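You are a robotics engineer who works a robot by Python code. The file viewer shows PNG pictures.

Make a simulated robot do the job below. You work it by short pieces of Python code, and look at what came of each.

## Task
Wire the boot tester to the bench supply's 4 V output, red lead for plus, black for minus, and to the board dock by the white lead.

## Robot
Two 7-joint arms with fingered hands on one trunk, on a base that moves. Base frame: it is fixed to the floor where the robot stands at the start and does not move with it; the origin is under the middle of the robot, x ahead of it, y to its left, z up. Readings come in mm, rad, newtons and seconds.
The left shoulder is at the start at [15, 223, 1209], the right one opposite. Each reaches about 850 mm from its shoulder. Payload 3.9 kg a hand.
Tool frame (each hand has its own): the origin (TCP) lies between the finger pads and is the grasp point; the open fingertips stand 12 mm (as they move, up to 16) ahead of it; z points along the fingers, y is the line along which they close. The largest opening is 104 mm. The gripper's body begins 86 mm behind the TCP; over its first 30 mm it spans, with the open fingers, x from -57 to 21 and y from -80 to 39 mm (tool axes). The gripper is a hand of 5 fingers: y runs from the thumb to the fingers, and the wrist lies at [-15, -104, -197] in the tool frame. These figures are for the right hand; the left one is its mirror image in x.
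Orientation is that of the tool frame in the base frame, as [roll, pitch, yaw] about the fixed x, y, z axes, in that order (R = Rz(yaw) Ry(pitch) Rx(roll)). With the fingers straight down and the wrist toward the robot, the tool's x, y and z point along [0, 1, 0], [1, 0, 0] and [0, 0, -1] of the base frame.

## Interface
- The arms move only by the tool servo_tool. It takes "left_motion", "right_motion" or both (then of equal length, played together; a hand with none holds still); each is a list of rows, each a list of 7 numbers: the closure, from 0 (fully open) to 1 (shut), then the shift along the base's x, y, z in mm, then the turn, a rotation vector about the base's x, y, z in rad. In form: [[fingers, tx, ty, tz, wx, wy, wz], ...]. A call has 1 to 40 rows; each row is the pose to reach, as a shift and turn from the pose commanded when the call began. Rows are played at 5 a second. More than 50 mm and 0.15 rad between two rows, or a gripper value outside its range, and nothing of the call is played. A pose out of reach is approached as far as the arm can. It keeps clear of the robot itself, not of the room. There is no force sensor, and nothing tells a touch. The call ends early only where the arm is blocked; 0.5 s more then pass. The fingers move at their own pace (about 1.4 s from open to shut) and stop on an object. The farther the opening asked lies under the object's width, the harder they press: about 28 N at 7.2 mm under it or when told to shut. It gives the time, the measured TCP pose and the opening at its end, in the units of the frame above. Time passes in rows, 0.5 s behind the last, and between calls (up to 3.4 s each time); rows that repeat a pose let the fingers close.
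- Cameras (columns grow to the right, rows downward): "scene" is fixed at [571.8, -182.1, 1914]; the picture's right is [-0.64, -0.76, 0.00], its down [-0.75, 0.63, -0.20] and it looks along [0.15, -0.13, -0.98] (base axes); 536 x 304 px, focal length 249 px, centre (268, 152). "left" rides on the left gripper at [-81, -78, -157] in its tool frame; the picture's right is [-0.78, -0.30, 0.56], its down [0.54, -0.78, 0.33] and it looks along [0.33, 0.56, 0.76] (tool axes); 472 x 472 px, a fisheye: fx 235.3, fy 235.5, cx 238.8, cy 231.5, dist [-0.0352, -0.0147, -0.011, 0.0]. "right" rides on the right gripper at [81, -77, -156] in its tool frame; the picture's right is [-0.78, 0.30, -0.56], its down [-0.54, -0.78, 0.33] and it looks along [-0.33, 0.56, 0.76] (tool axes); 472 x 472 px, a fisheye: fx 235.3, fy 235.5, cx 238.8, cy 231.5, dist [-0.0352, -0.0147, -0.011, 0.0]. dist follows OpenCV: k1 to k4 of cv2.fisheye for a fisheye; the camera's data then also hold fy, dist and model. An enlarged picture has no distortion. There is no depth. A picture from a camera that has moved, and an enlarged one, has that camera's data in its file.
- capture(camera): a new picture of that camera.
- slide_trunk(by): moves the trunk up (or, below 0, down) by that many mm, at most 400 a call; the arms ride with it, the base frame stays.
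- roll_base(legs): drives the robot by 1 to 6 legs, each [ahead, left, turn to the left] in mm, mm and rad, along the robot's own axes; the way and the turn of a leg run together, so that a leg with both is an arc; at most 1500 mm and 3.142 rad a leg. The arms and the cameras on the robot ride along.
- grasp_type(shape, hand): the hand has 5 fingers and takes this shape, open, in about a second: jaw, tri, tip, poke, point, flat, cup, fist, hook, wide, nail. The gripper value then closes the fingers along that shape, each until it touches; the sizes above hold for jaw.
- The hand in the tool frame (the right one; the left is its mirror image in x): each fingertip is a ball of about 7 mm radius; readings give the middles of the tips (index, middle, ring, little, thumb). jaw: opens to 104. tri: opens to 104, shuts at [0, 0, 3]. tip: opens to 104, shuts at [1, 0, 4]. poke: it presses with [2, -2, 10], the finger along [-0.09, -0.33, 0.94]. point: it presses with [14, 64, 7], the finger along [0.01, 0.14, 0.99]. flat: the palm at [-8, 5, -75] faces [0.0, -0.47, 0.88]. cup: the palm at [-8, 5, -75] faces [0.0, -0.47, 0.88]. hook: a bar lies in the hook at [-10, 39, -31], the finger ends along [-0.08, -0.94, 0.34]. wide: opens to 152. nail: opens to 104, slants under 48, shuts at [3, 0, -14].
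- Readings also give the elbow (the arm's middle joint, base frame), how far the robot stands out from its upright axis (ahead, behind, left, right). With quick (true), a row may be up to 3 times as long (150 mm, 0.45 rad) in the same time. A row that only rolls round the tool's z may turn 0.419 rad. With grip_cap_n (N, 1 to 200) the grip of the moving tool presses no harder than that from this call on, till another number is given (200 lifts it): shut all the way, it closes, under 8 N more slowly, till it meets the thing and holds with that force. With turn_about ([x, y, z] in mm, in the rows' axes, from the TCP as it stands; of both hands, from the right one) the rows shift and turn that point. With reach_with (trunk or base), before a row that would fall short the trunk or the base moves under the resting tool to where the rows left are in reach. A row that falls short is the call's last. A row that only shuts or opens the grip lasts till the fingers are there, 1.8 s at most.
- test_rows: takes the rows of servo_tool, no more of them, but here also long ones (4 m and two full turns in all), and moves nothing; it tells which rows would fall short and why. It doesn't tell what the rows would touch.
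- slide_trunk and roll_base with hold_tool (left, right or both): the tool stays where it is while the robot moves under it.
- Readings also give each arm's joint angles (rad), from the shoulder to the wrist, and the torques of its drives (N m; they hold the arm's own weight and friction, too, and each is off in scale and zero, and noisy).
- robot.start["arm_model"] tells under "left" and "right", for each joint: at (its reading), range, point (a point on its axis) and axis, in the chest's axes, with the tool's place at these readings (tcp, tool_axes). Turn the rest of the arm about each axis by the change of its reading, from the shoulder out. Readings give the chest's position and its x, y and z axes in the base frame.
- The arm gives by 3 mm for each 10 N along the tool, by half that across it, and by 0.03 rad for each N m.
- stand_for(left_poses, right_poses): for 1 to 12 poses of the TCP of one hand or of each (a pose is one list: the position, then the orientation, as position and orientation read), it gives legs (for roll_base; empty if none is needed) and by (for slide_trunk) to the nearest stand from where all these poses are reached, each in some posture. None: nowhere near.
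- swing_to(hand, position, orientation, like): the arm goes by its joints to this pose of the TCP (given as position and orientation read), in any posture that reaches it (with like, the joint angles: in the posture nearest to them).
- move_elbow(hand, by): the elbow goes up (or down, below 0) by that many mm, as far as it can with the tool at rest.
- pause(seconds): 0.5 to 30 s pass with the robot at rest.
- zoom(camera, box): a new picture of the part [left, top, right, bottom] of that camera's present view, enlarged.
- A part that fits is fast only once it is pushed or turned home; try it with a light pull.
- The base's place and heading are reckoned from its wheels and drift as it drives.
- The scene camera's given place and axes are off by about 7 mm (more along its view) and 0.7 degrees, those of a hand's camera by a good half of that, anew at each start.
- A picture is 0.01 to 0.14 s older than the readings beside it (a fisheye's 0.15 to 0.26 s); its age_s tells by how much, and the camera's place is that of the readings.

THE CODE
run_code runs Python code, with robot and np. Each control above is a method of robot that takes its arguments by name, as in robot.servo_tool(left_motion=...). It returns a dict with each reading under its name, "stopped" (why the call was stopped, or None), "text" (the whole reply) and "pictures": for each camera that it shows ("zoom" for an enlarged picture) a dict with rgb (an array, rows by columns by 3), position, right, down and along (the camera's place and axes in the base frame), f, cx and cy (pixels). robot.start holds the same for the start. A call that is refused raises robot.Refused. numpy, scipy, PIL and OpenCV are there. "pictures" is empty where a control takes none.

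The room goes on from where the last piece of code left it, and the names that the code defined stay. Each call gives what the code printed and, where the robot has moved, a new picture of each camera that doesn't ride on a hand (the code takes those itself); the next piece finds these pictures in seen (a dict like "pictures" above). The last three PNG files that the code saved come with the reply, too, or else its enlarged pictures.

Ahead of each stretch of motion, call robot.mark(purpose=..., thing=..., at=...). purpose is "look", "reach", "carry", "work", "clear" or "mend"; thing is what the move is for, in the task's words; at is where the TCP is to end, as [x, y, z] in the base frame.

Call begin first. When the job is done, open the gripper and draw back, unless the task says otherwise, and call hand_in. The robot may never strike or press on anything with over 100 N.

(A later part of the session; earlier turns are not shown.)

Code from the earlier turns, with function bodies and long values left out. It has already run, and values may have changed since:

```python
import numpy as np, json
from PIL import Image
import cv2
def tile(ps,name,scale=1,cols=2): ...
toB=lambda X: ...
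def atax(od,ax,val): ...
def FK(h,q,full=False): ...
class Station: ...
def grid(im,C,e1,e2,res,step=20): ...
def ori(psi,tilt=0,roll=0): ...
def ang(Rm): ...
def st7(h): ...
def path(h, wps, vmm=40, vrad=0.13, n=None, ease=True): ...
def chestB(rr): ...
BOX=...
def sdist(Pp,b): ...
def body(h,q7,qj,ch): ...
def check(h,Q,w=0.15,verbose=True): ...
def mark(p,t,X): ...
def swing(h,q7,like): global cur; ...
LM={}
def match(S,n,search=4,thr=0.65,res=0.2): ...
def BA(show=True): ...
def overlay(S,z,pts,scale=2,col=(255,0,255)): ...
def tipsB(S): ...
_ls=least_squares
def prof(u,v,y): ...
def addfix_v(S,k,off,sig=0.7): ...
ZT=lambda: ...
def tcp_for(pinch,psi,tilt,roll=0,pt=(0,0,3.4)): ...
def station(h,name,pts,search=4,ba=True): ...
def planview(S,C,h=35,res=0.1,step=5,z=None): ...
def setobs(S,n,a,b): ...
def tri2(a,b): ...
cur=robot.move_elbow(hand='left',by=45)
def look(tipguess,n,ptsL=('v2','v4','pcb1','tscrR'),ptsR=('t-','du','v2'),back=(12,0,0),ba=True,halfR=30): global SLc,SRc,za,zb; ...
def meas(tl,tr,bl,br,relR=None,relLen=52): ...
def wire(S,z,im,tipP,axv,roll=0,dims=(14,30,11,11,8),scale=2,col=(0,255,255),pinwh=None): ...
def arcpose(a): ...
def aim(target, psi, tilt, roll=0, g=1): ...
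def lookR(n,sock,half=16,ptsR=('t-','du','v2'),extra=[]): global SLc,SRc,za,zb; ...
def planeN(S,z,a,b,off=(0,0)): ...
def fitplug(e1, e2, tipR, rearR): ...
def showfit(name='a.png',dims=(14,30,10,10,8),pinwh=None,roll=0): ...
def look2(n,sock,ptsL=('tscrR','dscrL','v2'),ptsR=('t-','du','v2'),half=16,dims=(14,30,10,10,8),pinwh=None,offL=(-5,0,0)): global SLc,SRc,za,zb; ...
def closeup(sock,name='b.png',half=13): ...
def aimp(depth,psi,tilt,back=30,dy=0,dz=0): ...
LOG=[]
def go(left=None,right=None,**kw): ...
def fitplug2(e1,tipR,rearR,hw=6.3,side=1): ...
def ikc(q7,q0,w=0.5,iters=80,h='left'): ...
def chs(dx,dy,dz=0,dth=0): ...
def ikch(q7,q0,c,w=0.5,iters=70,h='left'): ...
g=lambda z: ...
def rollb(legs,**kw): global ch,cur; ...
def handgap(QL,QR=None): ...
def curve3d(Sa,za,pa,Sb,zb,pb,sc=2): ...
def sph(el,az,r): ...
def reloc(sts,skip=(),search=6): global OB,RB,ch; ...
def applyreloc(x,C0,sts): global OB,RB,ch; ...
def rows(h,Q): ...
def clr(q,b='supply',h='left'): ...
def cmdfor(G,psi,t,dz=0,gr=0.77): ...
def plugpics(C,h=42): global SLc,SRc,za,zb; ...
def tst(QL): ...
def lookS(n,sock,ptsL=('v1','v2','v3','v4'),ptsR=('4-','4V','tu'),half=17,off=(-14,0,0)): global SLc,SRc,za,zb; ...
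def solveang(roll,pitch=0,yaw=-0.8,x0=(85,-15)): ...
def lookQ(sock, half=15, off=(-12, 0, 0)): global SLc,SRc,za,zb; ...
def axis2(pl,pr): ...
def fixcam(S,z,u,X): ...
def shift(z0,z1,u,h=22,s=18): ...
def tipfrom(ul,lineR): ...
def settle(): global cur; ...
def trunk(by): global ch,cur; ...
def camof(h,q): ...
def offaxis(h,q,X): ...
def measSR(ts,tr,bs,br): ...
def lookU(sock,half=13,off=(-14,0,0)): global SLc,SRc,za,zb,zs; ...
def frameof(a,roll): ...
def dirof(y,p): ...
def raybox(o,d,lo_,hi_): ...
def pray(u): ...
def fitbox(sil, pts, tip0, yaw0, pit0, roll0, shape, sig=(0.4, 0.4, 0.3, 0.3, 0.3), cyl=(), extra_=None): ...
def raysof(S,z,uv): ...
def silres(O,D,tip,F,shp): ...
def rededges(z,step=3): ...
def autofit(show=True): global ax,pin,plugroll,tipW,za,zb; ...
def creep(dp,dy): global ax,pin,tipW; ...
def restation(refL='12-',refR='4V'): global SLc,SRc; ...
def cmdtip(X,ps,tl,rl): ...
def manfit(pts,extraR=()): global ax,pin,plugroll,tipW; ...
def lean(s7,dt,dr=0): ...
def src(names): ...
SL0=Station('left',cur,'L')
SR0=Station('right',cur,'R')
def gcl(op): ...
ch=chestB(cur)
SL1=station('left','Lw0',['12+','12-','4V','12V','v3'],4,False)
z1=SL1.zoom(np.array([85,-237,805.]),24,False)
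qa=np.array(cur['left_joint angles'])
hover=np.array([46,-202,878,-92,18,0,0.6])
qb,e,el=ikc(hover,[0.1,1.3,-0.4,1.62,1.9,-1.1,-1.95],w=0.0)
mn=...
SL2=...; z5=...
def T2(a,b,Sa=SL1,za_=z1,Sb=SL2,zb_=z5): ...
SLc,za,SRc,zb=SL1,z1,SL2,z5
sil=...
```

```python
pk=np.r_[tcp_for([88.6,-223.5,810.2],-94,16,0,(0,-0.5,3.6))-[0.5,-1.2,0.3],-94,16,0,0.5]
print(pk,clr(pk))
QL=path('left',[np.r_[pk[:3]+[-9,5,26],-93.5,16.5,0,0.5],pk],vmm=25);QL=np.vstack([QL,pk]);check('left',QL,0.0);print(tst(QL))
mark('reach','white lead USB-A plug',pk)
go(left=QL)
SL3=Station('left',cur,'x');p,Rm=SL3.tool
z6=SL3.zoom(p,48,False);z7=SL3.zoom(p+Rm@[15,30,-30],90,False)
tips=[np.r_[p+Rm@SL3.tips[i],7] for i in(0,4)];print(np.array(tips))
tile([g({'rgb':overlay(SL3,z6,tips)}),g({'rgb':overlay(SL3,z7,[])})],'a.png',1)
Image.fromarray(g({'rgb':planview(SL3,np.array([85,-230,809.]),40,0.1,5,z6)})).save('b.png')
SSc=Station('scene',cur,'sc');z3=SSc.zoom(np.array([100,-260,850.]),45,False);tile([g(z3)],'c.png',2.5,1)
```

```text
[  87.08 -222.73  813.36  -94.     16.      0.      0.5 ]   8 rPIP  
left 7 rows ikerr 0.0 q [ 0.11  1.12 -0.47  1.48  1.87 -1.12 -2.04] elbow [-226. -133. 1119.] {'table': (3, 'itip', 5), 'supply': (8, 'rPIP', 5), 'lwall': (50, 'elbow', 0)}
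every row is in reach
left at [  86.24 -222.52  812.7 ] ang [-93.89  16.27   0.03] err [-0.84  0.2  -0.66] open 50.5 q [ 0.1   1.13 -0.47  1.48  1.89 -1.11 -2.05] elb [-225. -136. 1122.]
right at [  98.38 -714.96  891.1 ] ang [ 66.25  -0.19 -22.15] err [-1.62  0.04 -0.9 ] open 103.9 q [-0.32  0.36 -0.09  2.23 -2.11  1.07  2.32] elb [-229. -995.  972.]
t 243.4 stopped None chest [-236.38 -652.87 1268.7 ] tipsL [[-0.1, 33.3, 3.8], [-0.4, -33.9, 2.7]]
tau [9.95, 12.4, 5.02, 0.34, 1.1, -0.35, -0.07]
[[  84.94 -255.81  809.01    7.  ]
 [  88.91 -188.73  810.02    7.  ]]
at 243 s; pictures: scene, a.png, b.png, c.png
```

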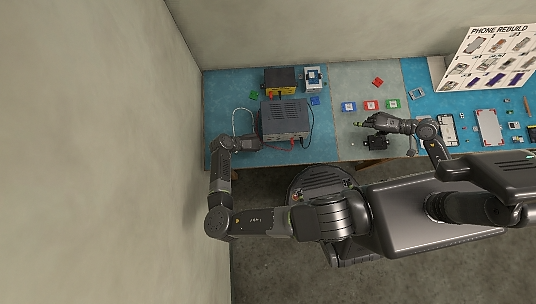

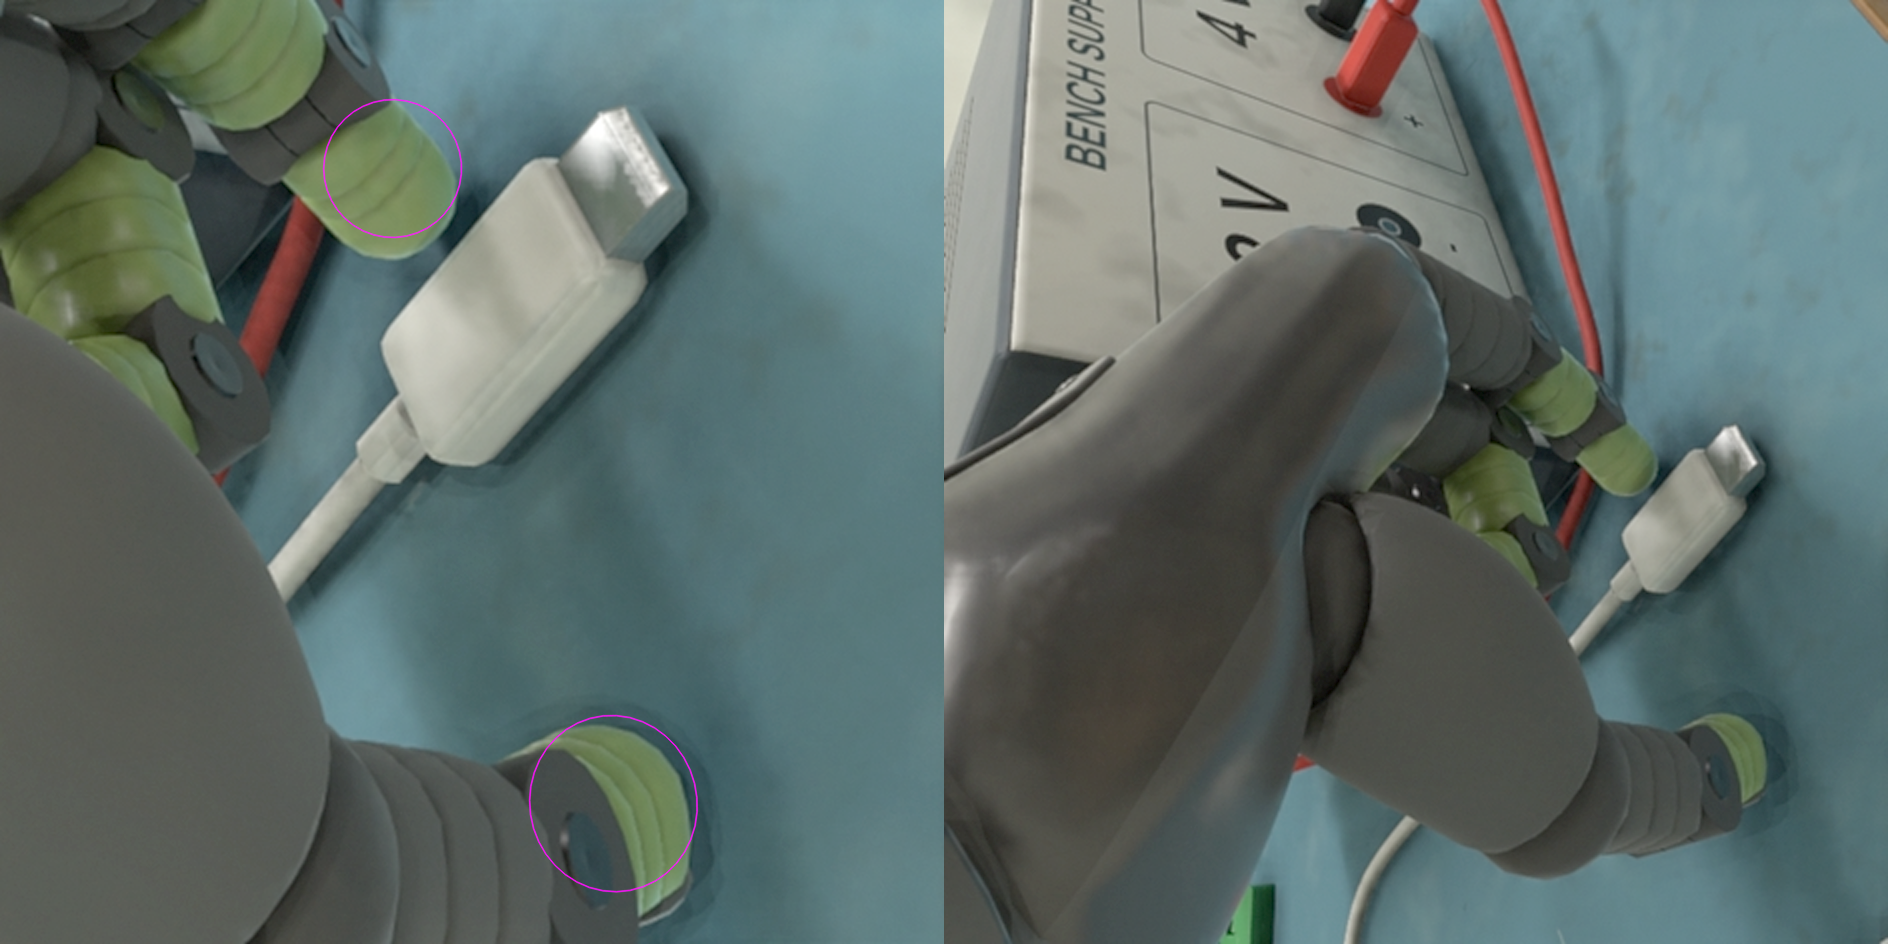

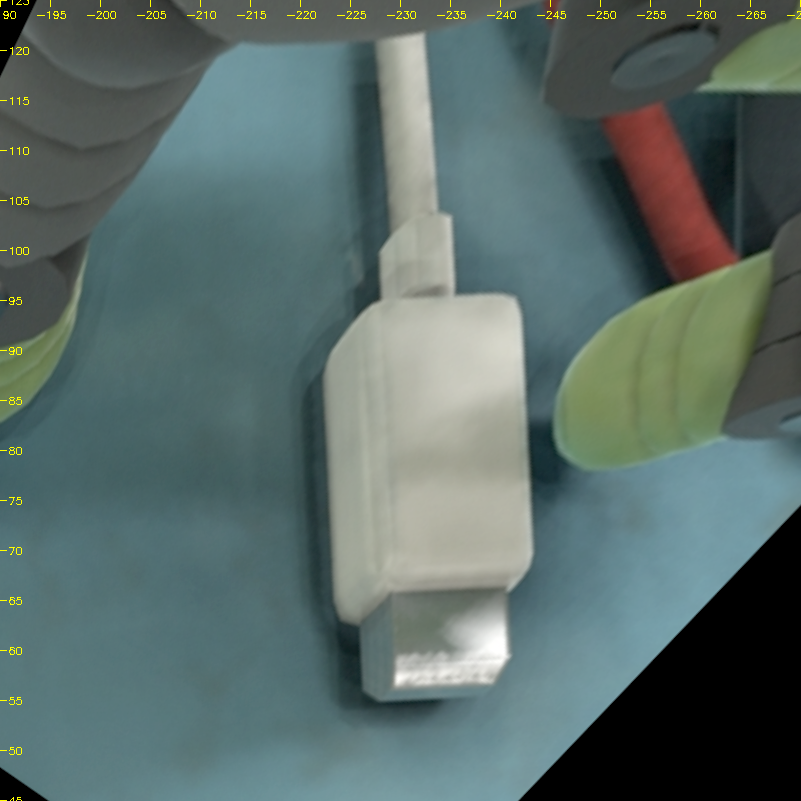

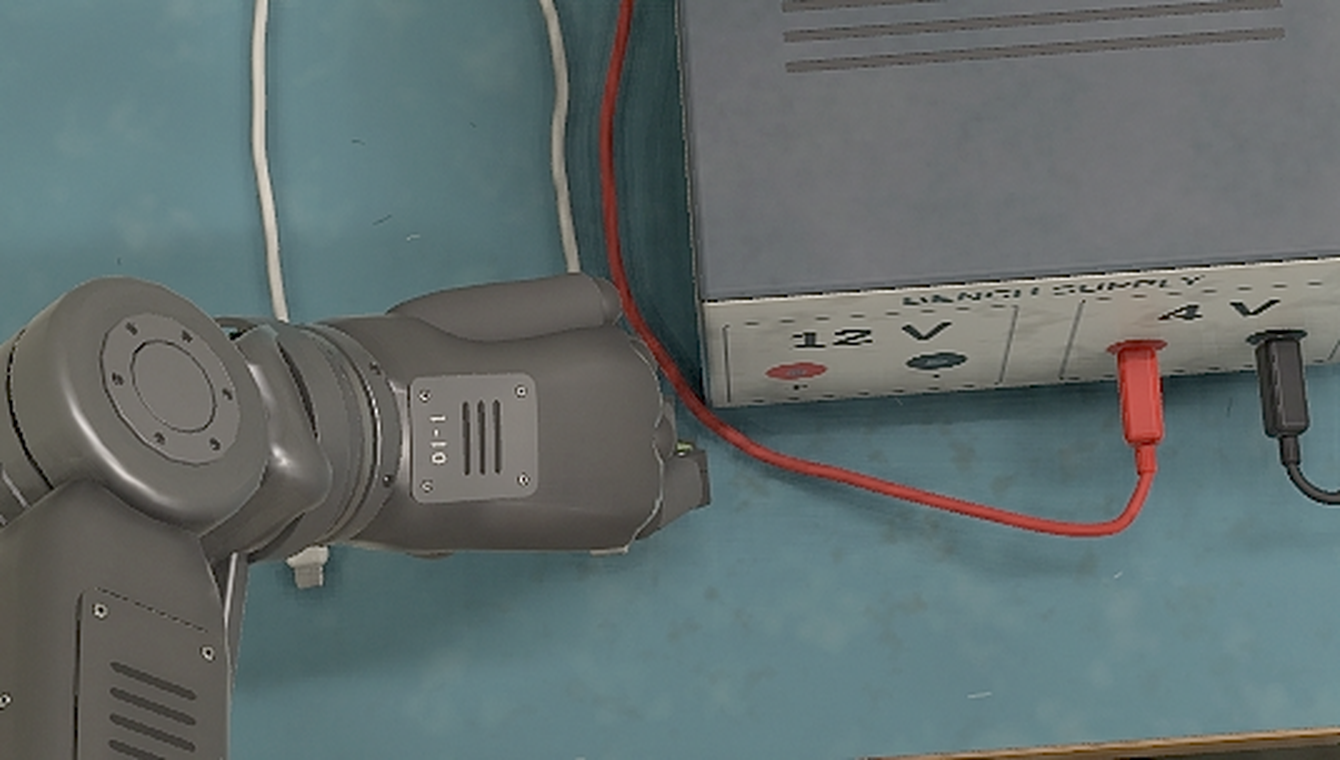

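```python
SL3=Station('left',cur,'x');p,Rm=SL3.tool;print(p,toB(SL3.base['position']),camof('left',np.r_[p,ang(Rm)]),SL3.base.get('age_s'))
z6b=SL3.zoom(p,48,False);print(shift(z6,z6b,(600,220)))
for n in('12-','4+','4V','4-'):
    SL3.zoom(LM[n]['X'],25);print(match(SL3,n,6,0.5))
zs=SL3.zoom(LM['12-']['X'],60,False)
tile([g({'rgb':wire(SL3,z6b,overlay(SL3,z6b,[]),np.array([58.5,-238.2,805.5]),dirof(np.radians(182),0),0,(9.2,29,17,8,8),pinwh=(12,4.5))}),g({'rgb':overlay(SL3,zs,[np.r_[LM[n]['X'],2] for n in('12-','4+','4-','12+')])})],'a.png',1)
```

```text
[  86.24 -222.52  812.7 ] [ -27.67 -135.63  941.6 ] [ -32.98 -131.27  945.32] 0.234
(array([0., 0.]), 1.0)
('12-', 0.5, 1.0, 0.72)
('4+', -0.8, 1.3, 0.68)
('4V', -0.1, 1.3, 0.86)
('4-', -0.4, 1.0, 0.63)
at 243 s; pictures: a.png
```

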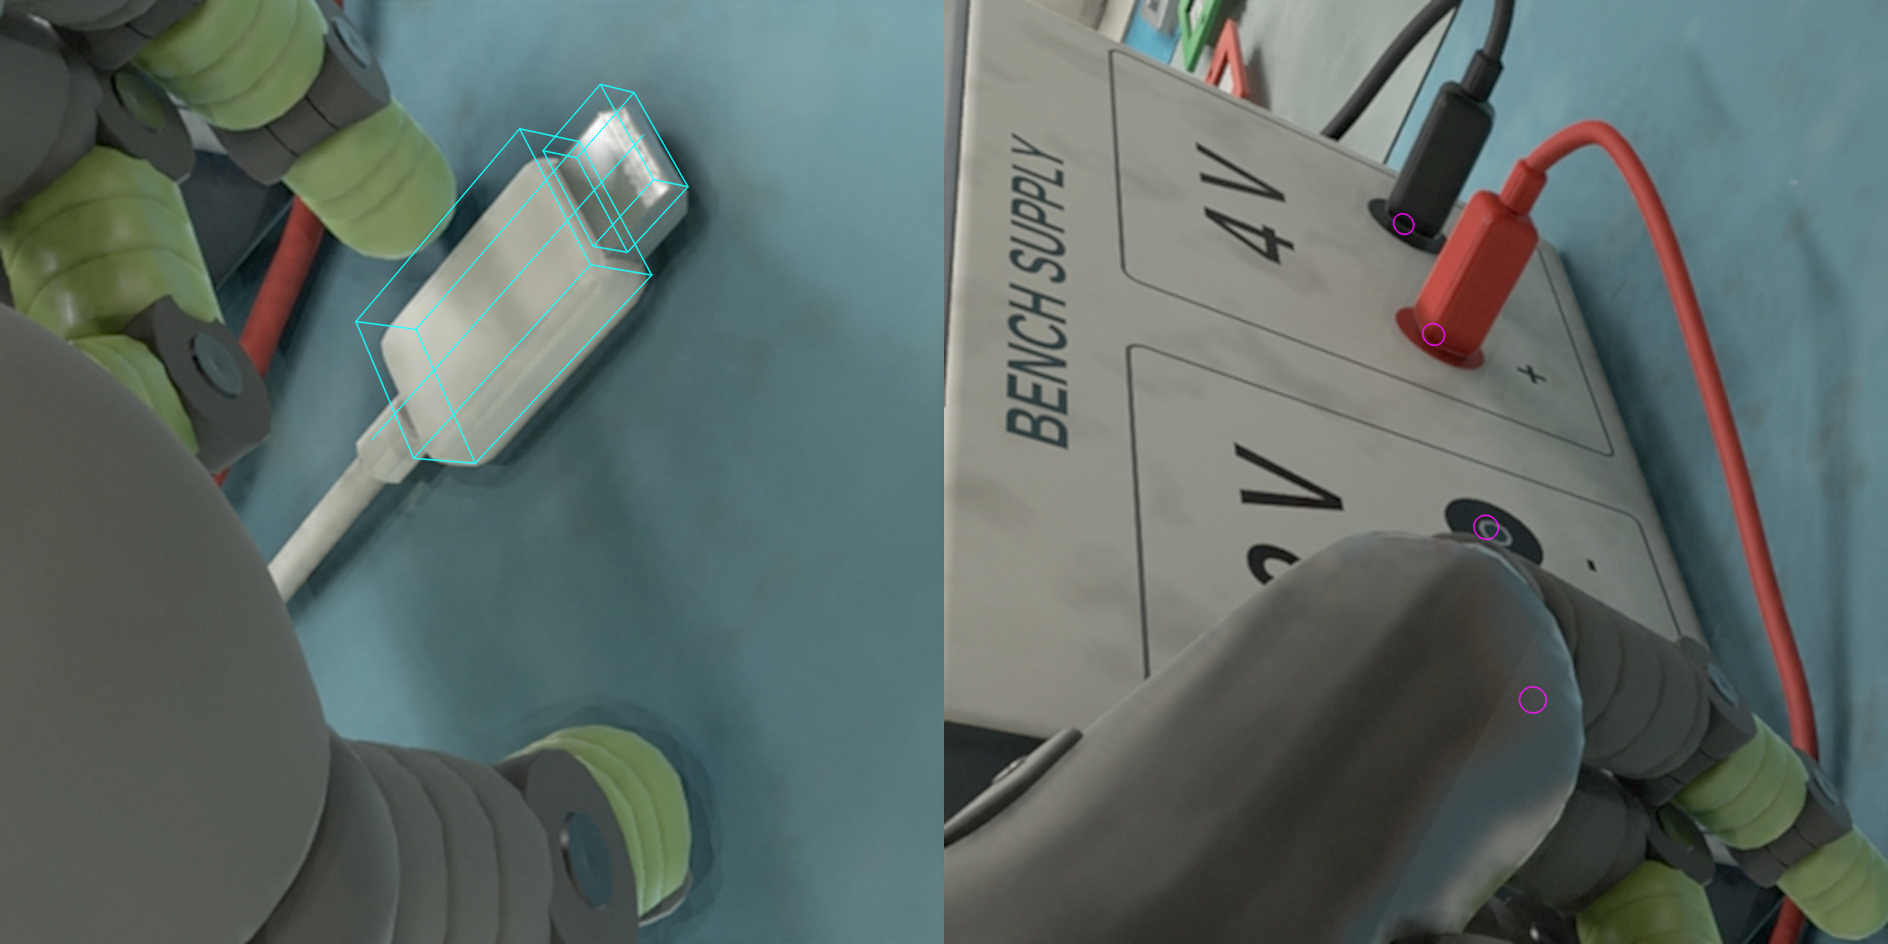

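```python
s0=st7('left')
a=np.r_[88.2,-226.5,812.8,-92.7,16,-0.6,0.6]
b=np.r_[89.3,-230.3,811.2,-91.3,16,-1.2,0.72]
c=np.r_[b[:6],0.8];d=np.r_[b[:6],1]
QL=np.array([a,b,c,d,d])
mark('reach','white lead USB-A plug',b)
go(left=QL,grip_cap_n=10)
def plA(nm='a.png',half=44,off=(-6,0,4)):
    global SLc,za
    SLc=Station('left',cur,'x');p,Rm=SLc.tool
    za=SLc.zoom(p+Rm@np.array(off,float),half,False)
    print('tipsB',np.array([p+Rm@SLc.tips[i] for i in(0,4)]).round(1).tolist())
    return g({'rgb':overlay(SLc,za,[])})
im=plA();zA0=za
tile([im],'a.png',1,1)
Image.fromarray(g({'rgb':planview(SLc,np.array([82,-231,809.]),30,0.07,5,za)})).save('b.png')
```

```text
left at [  88.57 -229.38  811.7 ] ang [-91.6   16.28  -1.13] err [-0.73  0.92  0.5 ] open 18.0 q [ 0.08  1.12 -0.46  1.5   1.9  -1.08 -2.01] elb [-227. -137. 1122.]
right at [  98.18 -714.85  891.2 ] ang [ 66.25  -0.19 -22.15] err [-1.82  0.15 -0.8 ] open 103.9 q [-0.32  0.36 -0.09  2.23 -2.11  1.07  2.32] elb [-229. -995.  972.]
t 245.6 stopped None chest [-236.62 -653.05 1268.7 ] tipsL [[-1.6, 9.5, 3.4], [0.4, -16.6, 2.7]]
tau [8.11, 12.16, 5.05, 0.47, 0.85, -0.24, -0.07]
tipsB [[87.7, -238.9, 808.2], [90.2, -212.9, 808.9]]
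at 246 s; pictures: scene, a.png, b.png
```

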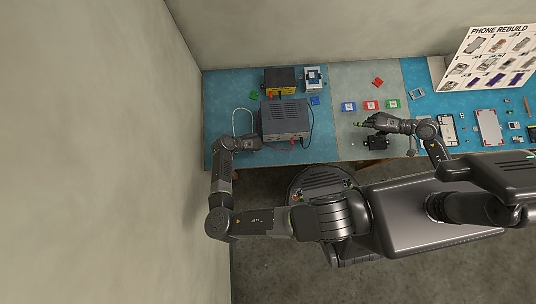

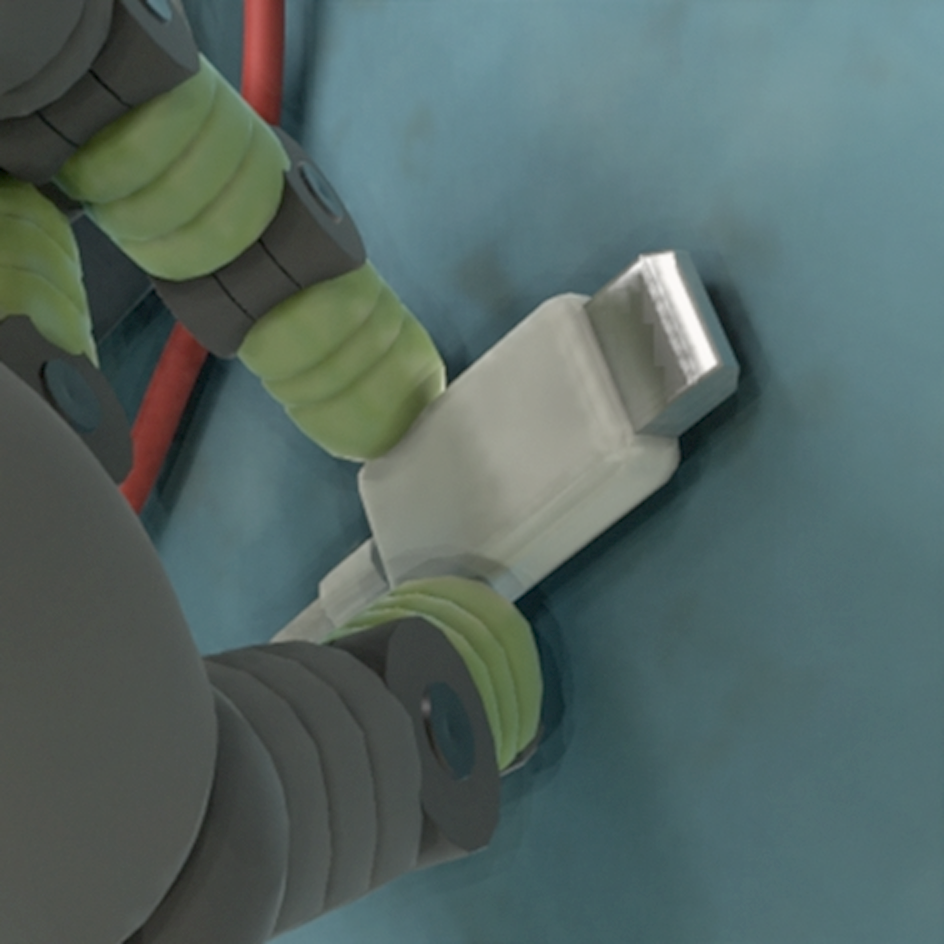

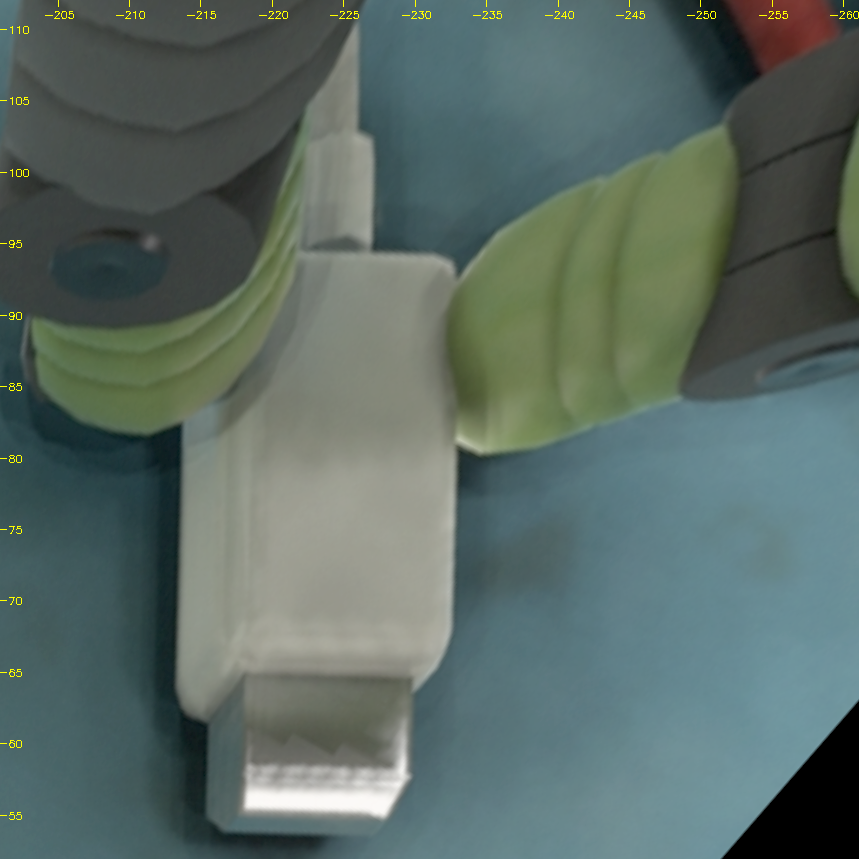

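```python
for rr in LOG:
    T=np.array(rr['left_fingertips'])[[0,4]]
    if rr['left_opening']<20:print(rr['t'],rr['left_opening'],T.tolist(),round(np.linalg.norm(T[0]-T[1]),1))
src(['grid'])
```

```text
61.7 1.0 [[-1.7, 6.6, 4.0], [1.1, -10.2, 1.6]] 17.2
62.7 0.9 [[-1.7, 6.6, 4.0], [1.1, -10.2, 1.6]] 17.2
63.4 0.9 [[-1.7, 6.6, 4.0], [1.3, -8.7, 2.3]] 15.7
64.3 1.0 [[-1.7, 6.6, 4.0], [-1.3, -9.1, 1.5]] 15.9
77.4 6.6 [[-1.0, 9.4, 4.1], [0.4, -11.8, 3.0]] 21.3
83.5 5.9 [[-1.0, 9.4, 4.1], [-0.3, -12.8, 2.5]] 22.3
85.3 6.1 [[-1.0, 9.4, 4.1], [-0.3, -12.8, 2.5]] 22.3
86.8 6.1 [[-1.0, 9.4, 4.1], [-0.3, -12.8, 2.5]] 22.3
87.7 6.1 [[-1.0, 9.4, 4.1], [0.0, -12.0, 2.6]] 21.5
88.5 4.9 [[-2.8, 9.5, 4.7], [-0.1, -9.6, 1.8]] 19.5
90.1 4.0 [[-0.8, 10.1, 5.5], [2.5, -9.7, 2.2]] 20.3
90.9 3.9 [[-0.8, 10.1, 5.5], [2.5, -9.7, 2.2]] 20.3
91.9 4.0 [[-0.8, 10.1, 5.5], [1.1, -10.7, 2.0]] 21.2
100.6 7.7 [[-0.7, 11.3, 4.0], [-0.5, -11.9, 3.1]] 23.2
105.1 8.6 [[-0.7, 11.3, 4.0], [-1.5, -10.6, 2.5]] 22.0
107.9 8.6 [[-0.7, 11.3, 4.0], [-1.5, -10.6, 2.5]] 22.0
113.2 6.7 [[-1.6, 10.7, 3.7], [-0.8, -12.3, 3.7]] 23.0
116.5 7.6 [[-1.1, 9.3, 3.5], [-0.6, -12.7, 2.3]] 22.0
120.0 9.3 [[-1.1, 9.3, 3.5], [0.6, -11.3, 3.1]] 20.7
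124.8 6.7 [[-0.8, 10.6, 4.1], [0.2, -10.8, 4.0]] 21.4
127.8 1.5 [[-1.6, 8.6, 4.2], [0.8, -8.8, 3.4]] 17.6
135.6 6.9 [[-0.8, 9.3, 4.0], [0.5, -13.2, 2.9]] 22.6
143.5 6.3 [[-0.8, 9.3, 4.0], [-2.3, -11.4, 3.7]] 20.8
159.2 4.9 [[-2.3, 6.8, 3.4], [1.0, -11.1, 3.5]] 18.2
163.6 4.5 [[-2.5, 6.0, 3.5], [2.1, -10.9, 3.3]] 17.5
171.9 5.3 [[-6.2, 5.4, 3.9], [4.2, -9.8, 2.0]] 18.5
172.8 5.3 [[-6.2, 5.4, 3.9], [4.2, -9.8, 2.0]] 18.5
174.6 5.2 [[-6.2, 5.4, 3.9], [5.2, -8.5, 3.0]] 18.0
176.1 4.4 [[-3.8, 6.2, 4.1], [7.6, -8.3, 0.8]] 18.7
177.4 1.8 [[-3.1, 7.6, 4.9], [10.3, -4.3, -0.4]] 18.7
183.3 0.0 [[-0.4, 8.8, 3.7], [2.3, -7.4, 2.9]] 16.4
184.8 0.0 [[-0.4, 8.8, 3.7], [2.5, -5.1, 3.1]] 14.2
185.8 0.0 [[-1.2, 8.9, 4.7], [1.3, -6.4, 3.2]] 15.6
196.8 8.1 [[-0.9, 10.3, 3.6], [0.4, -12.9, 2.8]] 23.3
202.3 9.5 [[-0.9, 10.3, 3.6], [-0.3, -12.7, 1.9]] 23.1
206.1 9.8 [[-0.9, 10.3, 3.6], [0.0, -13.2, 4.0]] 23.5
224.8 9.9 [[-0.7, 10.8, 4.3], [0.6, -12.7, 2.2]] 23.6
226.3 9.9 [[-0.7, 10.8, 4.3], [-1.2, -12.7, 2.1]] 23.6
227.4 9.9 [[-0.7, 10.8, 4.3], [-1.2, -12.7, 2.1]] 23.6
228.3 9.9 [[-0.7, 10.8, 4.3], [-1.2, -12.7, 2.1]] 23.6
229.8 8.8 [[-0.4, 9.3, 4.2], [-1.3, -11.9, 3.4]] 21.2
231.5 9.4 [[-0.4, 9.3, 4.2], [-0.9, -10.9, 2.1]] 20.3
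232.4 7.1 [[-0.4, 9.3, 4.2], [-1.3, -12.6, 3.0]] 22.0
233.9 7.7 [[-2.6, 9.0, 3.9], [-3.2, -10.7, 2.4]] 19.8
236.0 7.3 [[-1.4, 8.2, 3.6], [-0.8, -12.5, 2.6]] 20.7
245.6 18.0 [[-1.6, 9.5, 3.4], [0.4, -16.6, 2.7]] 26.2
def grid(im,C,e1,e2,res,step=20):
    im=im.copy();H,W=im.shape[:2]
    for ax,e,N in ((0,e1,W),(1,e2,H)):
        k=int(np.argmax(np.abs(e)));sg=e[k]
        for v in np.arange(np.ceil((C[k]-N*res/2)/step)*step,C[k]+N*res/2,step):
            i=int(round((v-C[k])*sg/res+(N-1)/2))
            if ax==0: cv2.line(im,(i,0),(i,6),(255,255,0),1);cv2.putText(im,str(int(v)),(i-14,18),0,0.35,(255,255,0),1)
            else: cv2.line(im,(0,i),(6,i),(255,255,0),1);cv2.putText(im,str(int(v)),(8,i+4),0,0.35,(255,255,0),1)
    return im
at 246 s; pictures: none, as the robot has not moved
```

```python
def intool(S,z,u,x):
    o,d=S.ray(z,u[0]/2,u[1]/2);p,Rm=S.tool;return atax(((o-p)@Rm,d@Rm),0,x)
zr=SL0.tiles[-1] if SL0.tiles else None
# the red-pinch zoom was overwritten; rebuild its geometry (same box) from the present camera
zg=SLc.zoom(SLc.tool[0],60,False)
for nm,u0,u1,u2 in(('thumb',(522,562),(452,738),(587,862)),('index',(440,255),(318,190),(348,42))):
    print(nm,'red',intool(SLc,zg,u0,-8).round(1),'now',intool(SLc,za,u1,-8).round(1),'open50',intool(SL3,z6,u2,-8).round(1))
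def fitshell(obs,tip0,yaw0,pit0=0,roll0=0,prior=None,sil=(),shape=None,dims=None):
    # obs: (pixel, point in plug frame [along from tip, left, up])
    rs=[(pray(u),np.array(P,float)) for u,P in obs];ss=[pray(u) for u in sil]
    def f(x):
        F=frameof(dirof(x[3],x[4]),x[5]);e=[]
        for (o,d),P in rs:e+=list(np.cross(x[:3]+P@F-o,d)/0.2)
        if len(ss):
            s0,s1,w,h,r=shape
            for o,d in ss:e.append((raybox(F@(o-x[:3]),F@d,np.array([-s1+r,-w+r,-h+r]),np.array([-s0-r,w-r,h-r]))-r)/0.2)
        if prior:e+=list(prior(x,F))
        return np.array(e)
    so=_ls(f,np.r_[tip0,np.radians([yaw0,pit0,roll0])],x_scale=[1,1,1,.03,.03,.1],loss='soft_l1',f_scale=2,max_nfev=40);x=so.x
    C=np.linalg.inv(so.jac.T@so.jac+1e-6*np.eye(6));sd=np.sqrt(np.diag(C))
    print('tip',x[:3],'+-',sd[:3],'ypr',np.degrees(x[3:6]).round(1),'+-',np.degrees(sd[3:]).round(1),'cost',round(so.cost,1));return x
KA=dict(tipR=(0,-5.3,1.3),tipL=(0,5.3,1.3),tapR=(-2,-6,2.25),tapL=(-2,6,2.25),baseR=(-9.2,-6,2.25),baseL=(-9.2,6,2.25),tipLb=(0,5.3,-1.3),tapLb=(-2,6,-2.25),baseLb=(-9.2,6,-2.25))
def drawplug(S,z,im,x,K=KA,body_=(9.2,38.3,8.25,4),col=(0,255,255)):
    F=frameof(dirof(x[3],x[4]),x[5]);tl=-K['tapR'][0];sl=-K['baseR'][0];w0,h0=K['tipL'][1:];w1,h1=K['tapL'][1:]
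    rings=[(0,w0,h0),(tl,w1,h1),(sl,w1,h1)];r2=[(body_[0],body_[2],body_[3]),(body_[1],body_[2],body_[3])];cs=[(1,1),(1,-1),(-1,-1),(-1,1)]
    for R_ in(rings,r2):
        for i,(s,w,h) in enumerate(R_):
            for k in range(4):
                P=lambda r,k:x[:3]+np.array([-r[0],r[1]*cs[k%4][0],r[2]*cs[k%4][1]])@F
                for A,B in [(P(R_[i],k),P(R_[i],k+1))]+([(P(R_[i],k),P(R_[i+1],k))] if i+1<len(R_) else []):
                    uv=S.px(z,np.array([A,B]))*2-0.5;cv2.line(im,tuple((uv[0]*16).astype(int).tolist()),tuple((uv[1]*16).astype(int).tolist()),col,1,cv2.LINE_AA,4)
    return im
obs=[((672,251),KA['tipR']),((722,364),KA['tipL']),((641,256),KA['tapR']),((693,382),KA['tapL']),((583,305),KA['baseR']),((635,433),KA['baseL']),((677,437),KA['baseLb']),((739,368),KA['tipLb']),((736,391),KA['tapLb'])]
sil=[(500,338),(540,308),(565,294),(600,538),(560,568),(660,487),(679,455),(359,480),(370,525)]
x=fitshell(obs,[58,-225,805.5],178,sil=sil,shape=(9.2,38.3,8.25,4,2.0))
x=fitshell(obs,[58,-225,805.5],178,sil=sil,shape=(9.2,38.3,8.25,4,2.0),prior=lambda x,F:[((x[:3]-24*F[0])[2]-805.3)/0.3])
tile([drawplug(SLc,za,g({'rgb':overlay(SLc,za,[])}),x)],'a.png',1,1)
```

```text
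thumb red [ -8.  -22.1 -13.7] now [ -8.  -29.8 -18.8] open50 [ -8.  -43.6 -20. ]
index red [-8.  18.9 -7.4] now [-8.  20.4 -9.8] open50 [ -8.   37.1 -12.3]
tip [  57.47 -224.94  805.42] +- [0.89 0.83 1.37] ypr [ 178.     3.5 -147.8] +- [0.7 1.  2.1] cost 169.1
tip [  62.05 -229.47  797.05] +- [1.12 1.05 1.74] ypr [ 190.3  -20.8 -130.8] +- [2.9 4.5 5.2] cost 193.6
at 246 s; pictures: a.png
```

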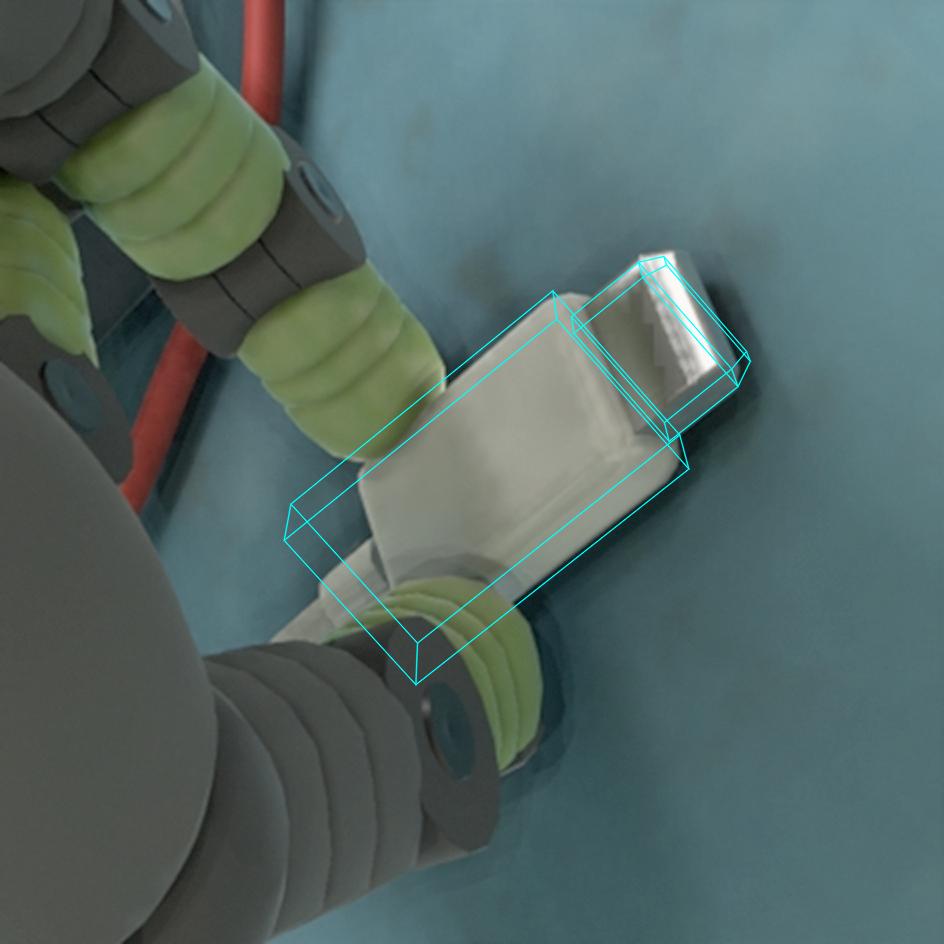

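```python
def kp(w0,h0,w1,h1,tl,sl):
    K={}
    for s,sg in(('I',1),('T',-1)):
        for b,sv in(('',1),('b',-1)):
            K['tip'+s+b]=(0,sg*w0,sv*h0);K['tap'+s+b]=(-tl,sg*w1,sv*h1);K['base'+s+b]=(-sl,sg*w1,sv*h1)
    K['tipL']=K['tipI'];K['tapL']=K['tapI'];K['tapR']=K['tapT'];K['baseR']=K['baseT'];return K
KA=kp(5.3,1.3,6,2.25,2,9.2)
named={'tipI':(672,251),'tipT':(722,364),'tapI':(641,256),'tapT':(693,382),'baseI':(583,305),'baseT':(635,433),'baseTb':(677,437),'tipTb':(739,368),'tapTb':(736,391)}
obs=[(u,KA[k]) for k,u in named.items()]
x=fitshell(obs,[58,-225,805.5],178,sil=sil,shape=(9.2,38.3,8.25,4,2.0))
x=fitshell(obs,[58,-225,805.5],178,sil=sil,shape=(9.2,38.3,8.25,4,2.0),prior=lambda x,F:[((x[:3]-24*F[0])[2]-805.3)/0.3])
tile([drawplug(SLc,za,g({'rgb':overlay(SLc,za,[])}),x,KA)],'a.png',1,1)
p,Rm=SLc.tool;F=frameof(dirof(x[3],x[4]),x[5]);pin=(x[:3]-p)@Rm;FT=F@Rm;ax=FT[0];print(pin,FT)
```

```text
tip [  56.51 -224.46  805.57] +- [0.78 0.69 1.15] ypr [179.1  -0.3  -1.2] +- [0.5 0.6 1.1] cost 8.2
tip [  56.8  -224.71  805.15] +- [0.26 0.24 0.4 ] ypr [179.1  -0.4  -1. ] +- [0.5 0.5 1.1] cost 8.3
[-32.42  -3.91  -2.73] [[-0.96  0.01 -0.27]
 [ 0.    1.    0.04]
 [ 0.27  0.04 -0.96]]
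at 246 s; pictures: a.png
```

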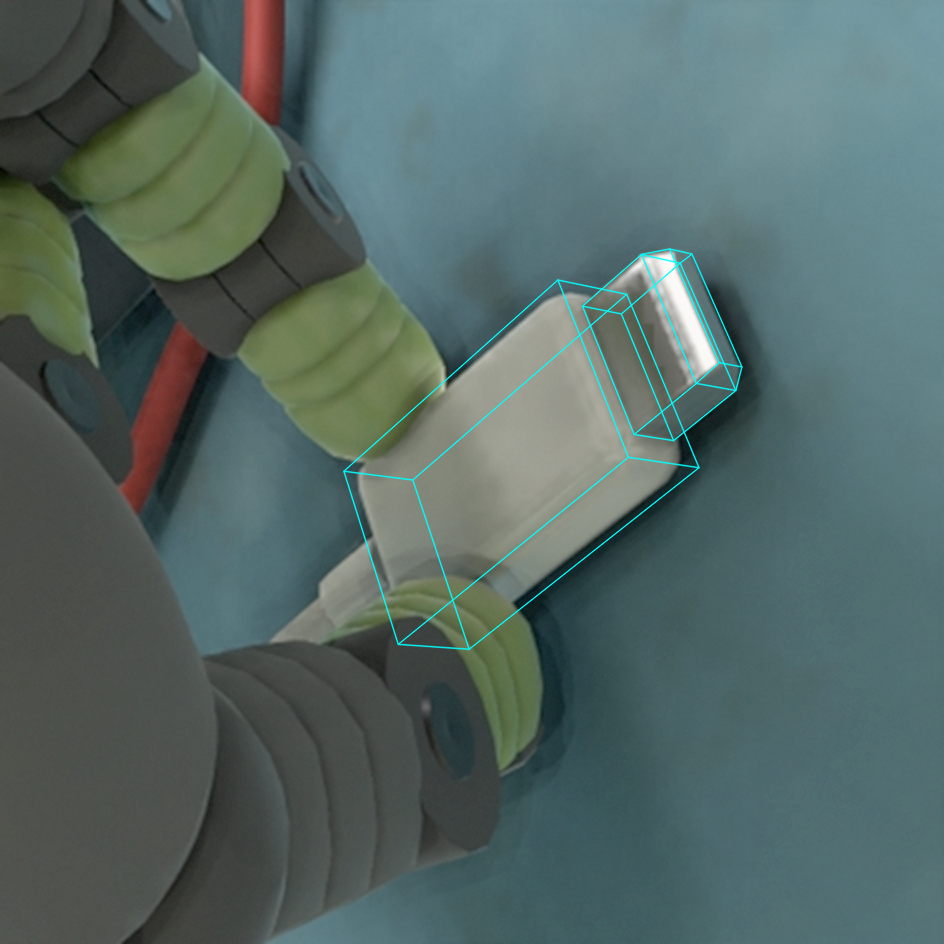

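```python
ch=chestB(cur)
def tipq(T,psi,tilt,roll=0,gv=1): return np.r_[np.array(T,float)-ori(psi,tilt,roll)@pin,psi,tilt,roll,gv]
tu=LM['tu']['X'];du=LM['du']['X']
qe=tipq(tu-[2,0,0],89.5,16,0,0.84);print(qe,clr(qe),clr(qe,'tester'))
qd=np.r_[du+[-24,0,-6],90,0,0,0.88]
def occl(c,X,spheres,boxes=('supply','dock','tester')):
    d=X-c;L=np.linalg.norm(d);d=d/L;m=1e9
    for P_,r_ in spheres:
        t=np.clip((P_-c)@d,25,L-12);e=np.linalg.norm(P_-c-t[:,None]*d,axis=1)-r_;m=min(m,e.min())
    pts=c+np.linspace(0.1,1-25/L,40)[:,None]*L*d
    for b in boxes:m=min(m,sdist(pts,BOX[b]).min())
    return m
qr0=np.array(cur['right_joint angles']);res=[]
PL,rL,_=body('left',qe,None,None)
for X in(150,180,210,240,270):
  for Y in(-610,-640,-670,-700):
    for Z in(850,875,900):
      for psi in(35,50,65,80,95):
        for roll in(-10,-25,-40):
          for tilt in(-15,0,15):
            q=np.array([X,Y,Z,psi,tilt,roll,0.]);c=camof('right',q)
            Pr,rr_,nm=body('right',q,None,None)
            if (Pr[:,2]-rr_).min()<835:continue
            v=c-tu;az=np.degrees(np.arctan2(-v[1],-v[0]));el=np.degrees(np.arcsin(v[2]/np.linalg.norm(v)))
            if not 55<az<75:continue
            oa=offaxis('right',q,tu)[0]
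            if oa>42:continue
            k=[i for i,n in enumerate(nm) if not n.startswith('cam') and i<18]
            oc=min(occl(c,tu,[(Pr[k],rr_[k])])-8,occl(c,tu,[(PL,rL)]))
            if oc<4:continue
            gap=(np.linalg.norm(PL[:,None]-Pr[None],axis=2)-rL[:,None]-rr_[None]).min()
            if gap<35 or min((sdist(Pr,BOX[b])-rr_).min() for b in('supply','dock'))<45:continue
            res.append((round(np.linalg.norm(v)),round(az),round(el),oa,round(oc),round(gap),q[:6].tolist()))
res.sort(key=lambda r:r[0]+2*r[2])
for r in res[:14]:print(r,ikc(r[-1]+[0],qr0,w=0.1,h='right'))
print(camof('right',np.array([288,-722,895,72,0,-25,0.])),camof('right',st7('right')))
```

```text
[ 293.38 -410.45  848.01   89.5    16.      0.      0.84]   1 lPIP    10 iPIP  
(388, 56, 18, np.float64(10.0), 5, 89, [270.0, -610.0, 875.0, 80.0, -15.0, -25.0]) (array([ 0.3 ,  0.3 , -0.49,  1.61, -2.04,  0.83,  2.09]), np.float64(0.0), array([ -49., -943.,  974.]))
(400, 58, 16, np.float64(12.0), 5, 69, [270.0, -610.0, 900.0, 80.0, -15.0, -40.0]) (array([ 0.26,  0.35, -0.46,  1.58, -1.59,  0.69,  1.77]), np.float64(0.0), array([ -62., -959.,  974.]))
(398, 57, 19, np.float64(13.0), 5, 68, [270.0, -610.0, 900.0, 65.0, 0.0, -40.0]) (array([ 0.23,  0.3 , -0.41,  1.59, -1.71,  0.7 ,  2.05]), np.float64(0.0), array([ -70., -947.,  968.]))
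(397, 57, 21, np.float64(14.0), 5, 70, [270.0, -610.0, 900.0, 50.0, 15.0, -40.0]) (array([ 0.19,  0.25, -0.34,  1.59, -1.74,  0.7 ,  2.22]), np.float64(0.0), array([ -83., -933.,  960.]))
(396, 56, 22, np.float64(10.0), 5, 72, [270.0, -610.0, 900.0, 80.0, -15.0, -25.0]) (array([ 0.31,  0.29, -0.45,  1.67, -2.08,  0.9 ,  2.16]), np.float64(0.0), array([ -47., -939.,  974.]))
(392, 56, 26, np.float64(12.0), 5, 69, [270.0, -610.0, 900.0, 65.0, 0.0, -25.0]) (array([ 0.29,  0.19, -0.33,  1.66, -2.18,  1.01,  2.38]), np.float64(0.0), array([ -56., -910.,  965.]))
(399, 57, 23, np.float64(17.0), 5, 101, [270.0, -640.0, 875.0, 80.0, -15.0, -10.0]) (array([ 0.38,  0.32, -0.52,  1.67, -2.29,  1.07,  2.3 ]), np.float64(0.0), array([ -27., -945.,  985.]))
(412, 59, 17, np.float64(12.0), 5, 109, [270.0, -640.0, 875.0, 80.0, -15.0, -25.0]) (array([ 0.28,  0.36, -0.45,  1.63, -1.96,  0.84,  2.05]), np.float64(0.0), array([ -55., -963.,  978.]))
(405, 59, 21, np.float64(15.0), 4, 105, [270.0, -640.0, 875.0, 65.0, 0.0, -25.0]) (array([ 0.26,  0.27, -0.33,  1.62, -2.06,  0.95,  2.3 ]), np.float64(0.0), array([ -63., -936.,  967.]))
(391, 56, 28, np.float64(29.0), 5, 117, [270.0, -670.0, 875.0, 50.0, 0.0, -10.0]) (array([ 0.22,  0.08, -0.19,  1.76, -2.61,  1.24,  2.62]), np.float64(0.0), array([ -78., -879.,  955.]))
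(390, 57, 29, np.float64(14.0), 4, 69, [270.0, -610.0, 900.0, 50.0, 15.0, -25.0]) (array([ 0.24,  0.09, -0.21,  1.64, -2.21,  1.06,  2.54]), np.float64(0.0), array([ -71., -882.,  958.]))
(415, 55, 17, np.float64(23.0), 6, 125, [270.0, -670.0, 875.0, 65.0, -15.0, -25.0]) (array([ 0.08,  0.16, -0.19,  1.78, -2.31,  0.9 ,  2.17]), np.float64(0.0), array([-119., -912.,  949.]))
(408, 55, 21, np.float64(26.0), 6, 125, [270.0, -670.0, 875.0, 50.0, 0.0, -25.0]) (array([ 0.08,  0.06, -0.09,  1.77, -2.38,  0.99,  2.38]), np.float64(0.0), array([-122., -882.,  946.]))
(406, 57, 23, np.float64(28.0), 5, 131, [270.0, -670.0, 875.0, 35.0, 15.0, -25.0]) (array([ 0.06, -0.03,  0.01,  1.76, -2.38,  1.01,  2.53]), np.float64(0.0), array([-131., -855.,  944.]))
[ 161.97 -835.24 1008.15] [ -34.69 -808.85 1012.67]
at 246 s; pictures: none, as the robot has not moved
```

```python
res=[]
for X in(290,320,350):
  for Y in(-630,-660,-690):
    for Z in(870,895,920):
      for psi in(50,65,80,95):
        for roll in(-15,-30,-45):
          for tilt in(-15,0,15):
            q=np.array([X,Y,Z,psi,tilt,roll,0.]);c=camof('right',q)
            v=c-tu;az=np.degrees(np.arctan2(-v[1],-v[0]));el=np.degrees(np.arcsin(v[2]/np.linalg.norm(v)))
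            if not 68<az<80:continue
            oa=offaxis('right',q,tu)[0]
            if oa>44:continue
            Pr,rr_,nm=body('right',q,None,None)
            if (Pr[:,2]-rr_).min()<835:continue
            k=list(range(18))
            oc=min(occl(c,tu,[(Pr[k],rr_[k])])-4,occl(c,tu-[45,0,0],[(Pr[k],rr_[k])],())-4)
            if oc<3:continue
            gap=(np.linalg.norm(PL[:,None]-Pr[None],axis=2)-rL[:,None]-rr_[None]).min()
            if gap<45 or min((sdist(Pr,BOX[b])-rr_).min() for b in('supply','dock','back'))<35:continue
            res.append((round(np.linalg.norm(v)),round(az),round(el),oa,round(oc),round(gap),q[:6].tolist()))
res.sort(key=lambda r:r[0]+3*r[2])
for r in res[:12]:print(r,ikc(r[-1]+[0],qr0,w=0.1,h='right'))
```

```text
(382, 70, 14, np.float64(23.0), 5, 77, [350.0, -630.0, 895.0, 80.0, -15.0, -45.0]) (array([ 0.45,  0.27, -0.38,  1.17, -1.29,  0.83,  1.43]), np.float64(0.0), array([  -8., -929.,  991.]))
(379, 69, 17, np.float64(25.0), 5, 80, [350.0, -630.0, 895.0, 65.0, 0.0, -45.0]) (array([ 0.43,  0.26, -0.37,  1.2 , -1.35,  0.78,  1.67]), np.float64(0.0), array([ -12., -928.,  989.]))
(378, 69, 19, np.float64(27.0), 5, 86, [350.0, -630.0, 895.0, 50.0, 15.0, -45.0]) (array([ 0.41,  0.25, -0.35,  1.2 , -1.35,  0.74,  1.83]), np.float64(0.0), array([ -18., -924.,  985.]))
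(379, 70, 20, np.float64(22.0), 4, 74, [350.0, -630.0, 895.0, 80.0, -15.0, -30.0]) (array([ 0.52,  0.34, -0.53,  1.31, -1.67,  0.79,  1.84]), np.float64(0.0), array([  12., -947., 1009.]))
(388, 70, 17, np.float64(25.0), 4, 57, [350.0, -630.0, 920.0, 80.0, -15.0, -45.0]) (array([ 0.45,  0.29, -0.39,  1.26, -1.34,  0.82,  1.54]), np.float64(0.0), array([  -7., -937.,  994.]))
(375, 69, 24, np.float64(24.0), 4, 76, [350.0, -630.0, 895.0, 65.0, 0.0, -30.0]) (array([ 0.51,  0.3 , -0.47,  1.3 , -1.77,  0.81,  2.14]), np.float64(0.0), array([  10., -936., 1004.]))
(387, 69, 20, np.float64(26.0), 5, 62, [350.0, -630.0, 920.0, 65.0, 0.0, -45.0]) (array([ 0.44,  0.29, -0.38,  1.28, -1.41,  0.77,  1.78]), np.float64(0.0), array([ -10., -936.,  992.]))
(370, 69, 26, np.float64(22.0), 4, 67, [350.0, -630.0, 895.0, 80.0, -15.0, -15.0]) (array([ 0.63,  0.34, -0.64,  1.36, -2.01,  0.91,  2.18]), np.float64(0.0), array([  38., -942., 1027.]))
(409, 71, 13, np.float64(24.0), 4, 95, [350.0, -660.0, 895.0, 80.0, -15.0, -45.0]) (array([ 0.43,  0.31, -0.33,  1.18, -1.28,  0.89,  1.42]), np.float64(0.0), array([ -13., -943.,  992.]))
(410, 73, 13, np.float64(13.0), 3, 74, [320.0, -630.0, 895.0, 95.0, -15.0, -45.0]) (array([ 0.54,  0.3 , -0.46,  1.04, -1.17,  1.1 ,  1.32]), np.float64(0.0), array([  18., -935., 1010.]))
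(386, 70, 21, np.float64(26.0), 4, 106, [350.0, -660.0, 870.0, 80.0, -15.0, -15.0]) (array([ 0.59,  0.38, -0.63,  1.33, -1.93,  0.88,  2.07]), np.float64(0.0), array([  27., -957., 1024.]))
(387, 69, 22, np.float64(28.0), 5, 69, [350.0, -630.0, 920.0, 50.0, 15.0, -45.0]) (array([ 0.41,  0.27, -0.35,  1.29, -1.41,  0.73,  1.94]), np.float64(0.0), array([ -17., -932.,  987.]))
at 246 s; pictures: none, as the robot has not moved
```

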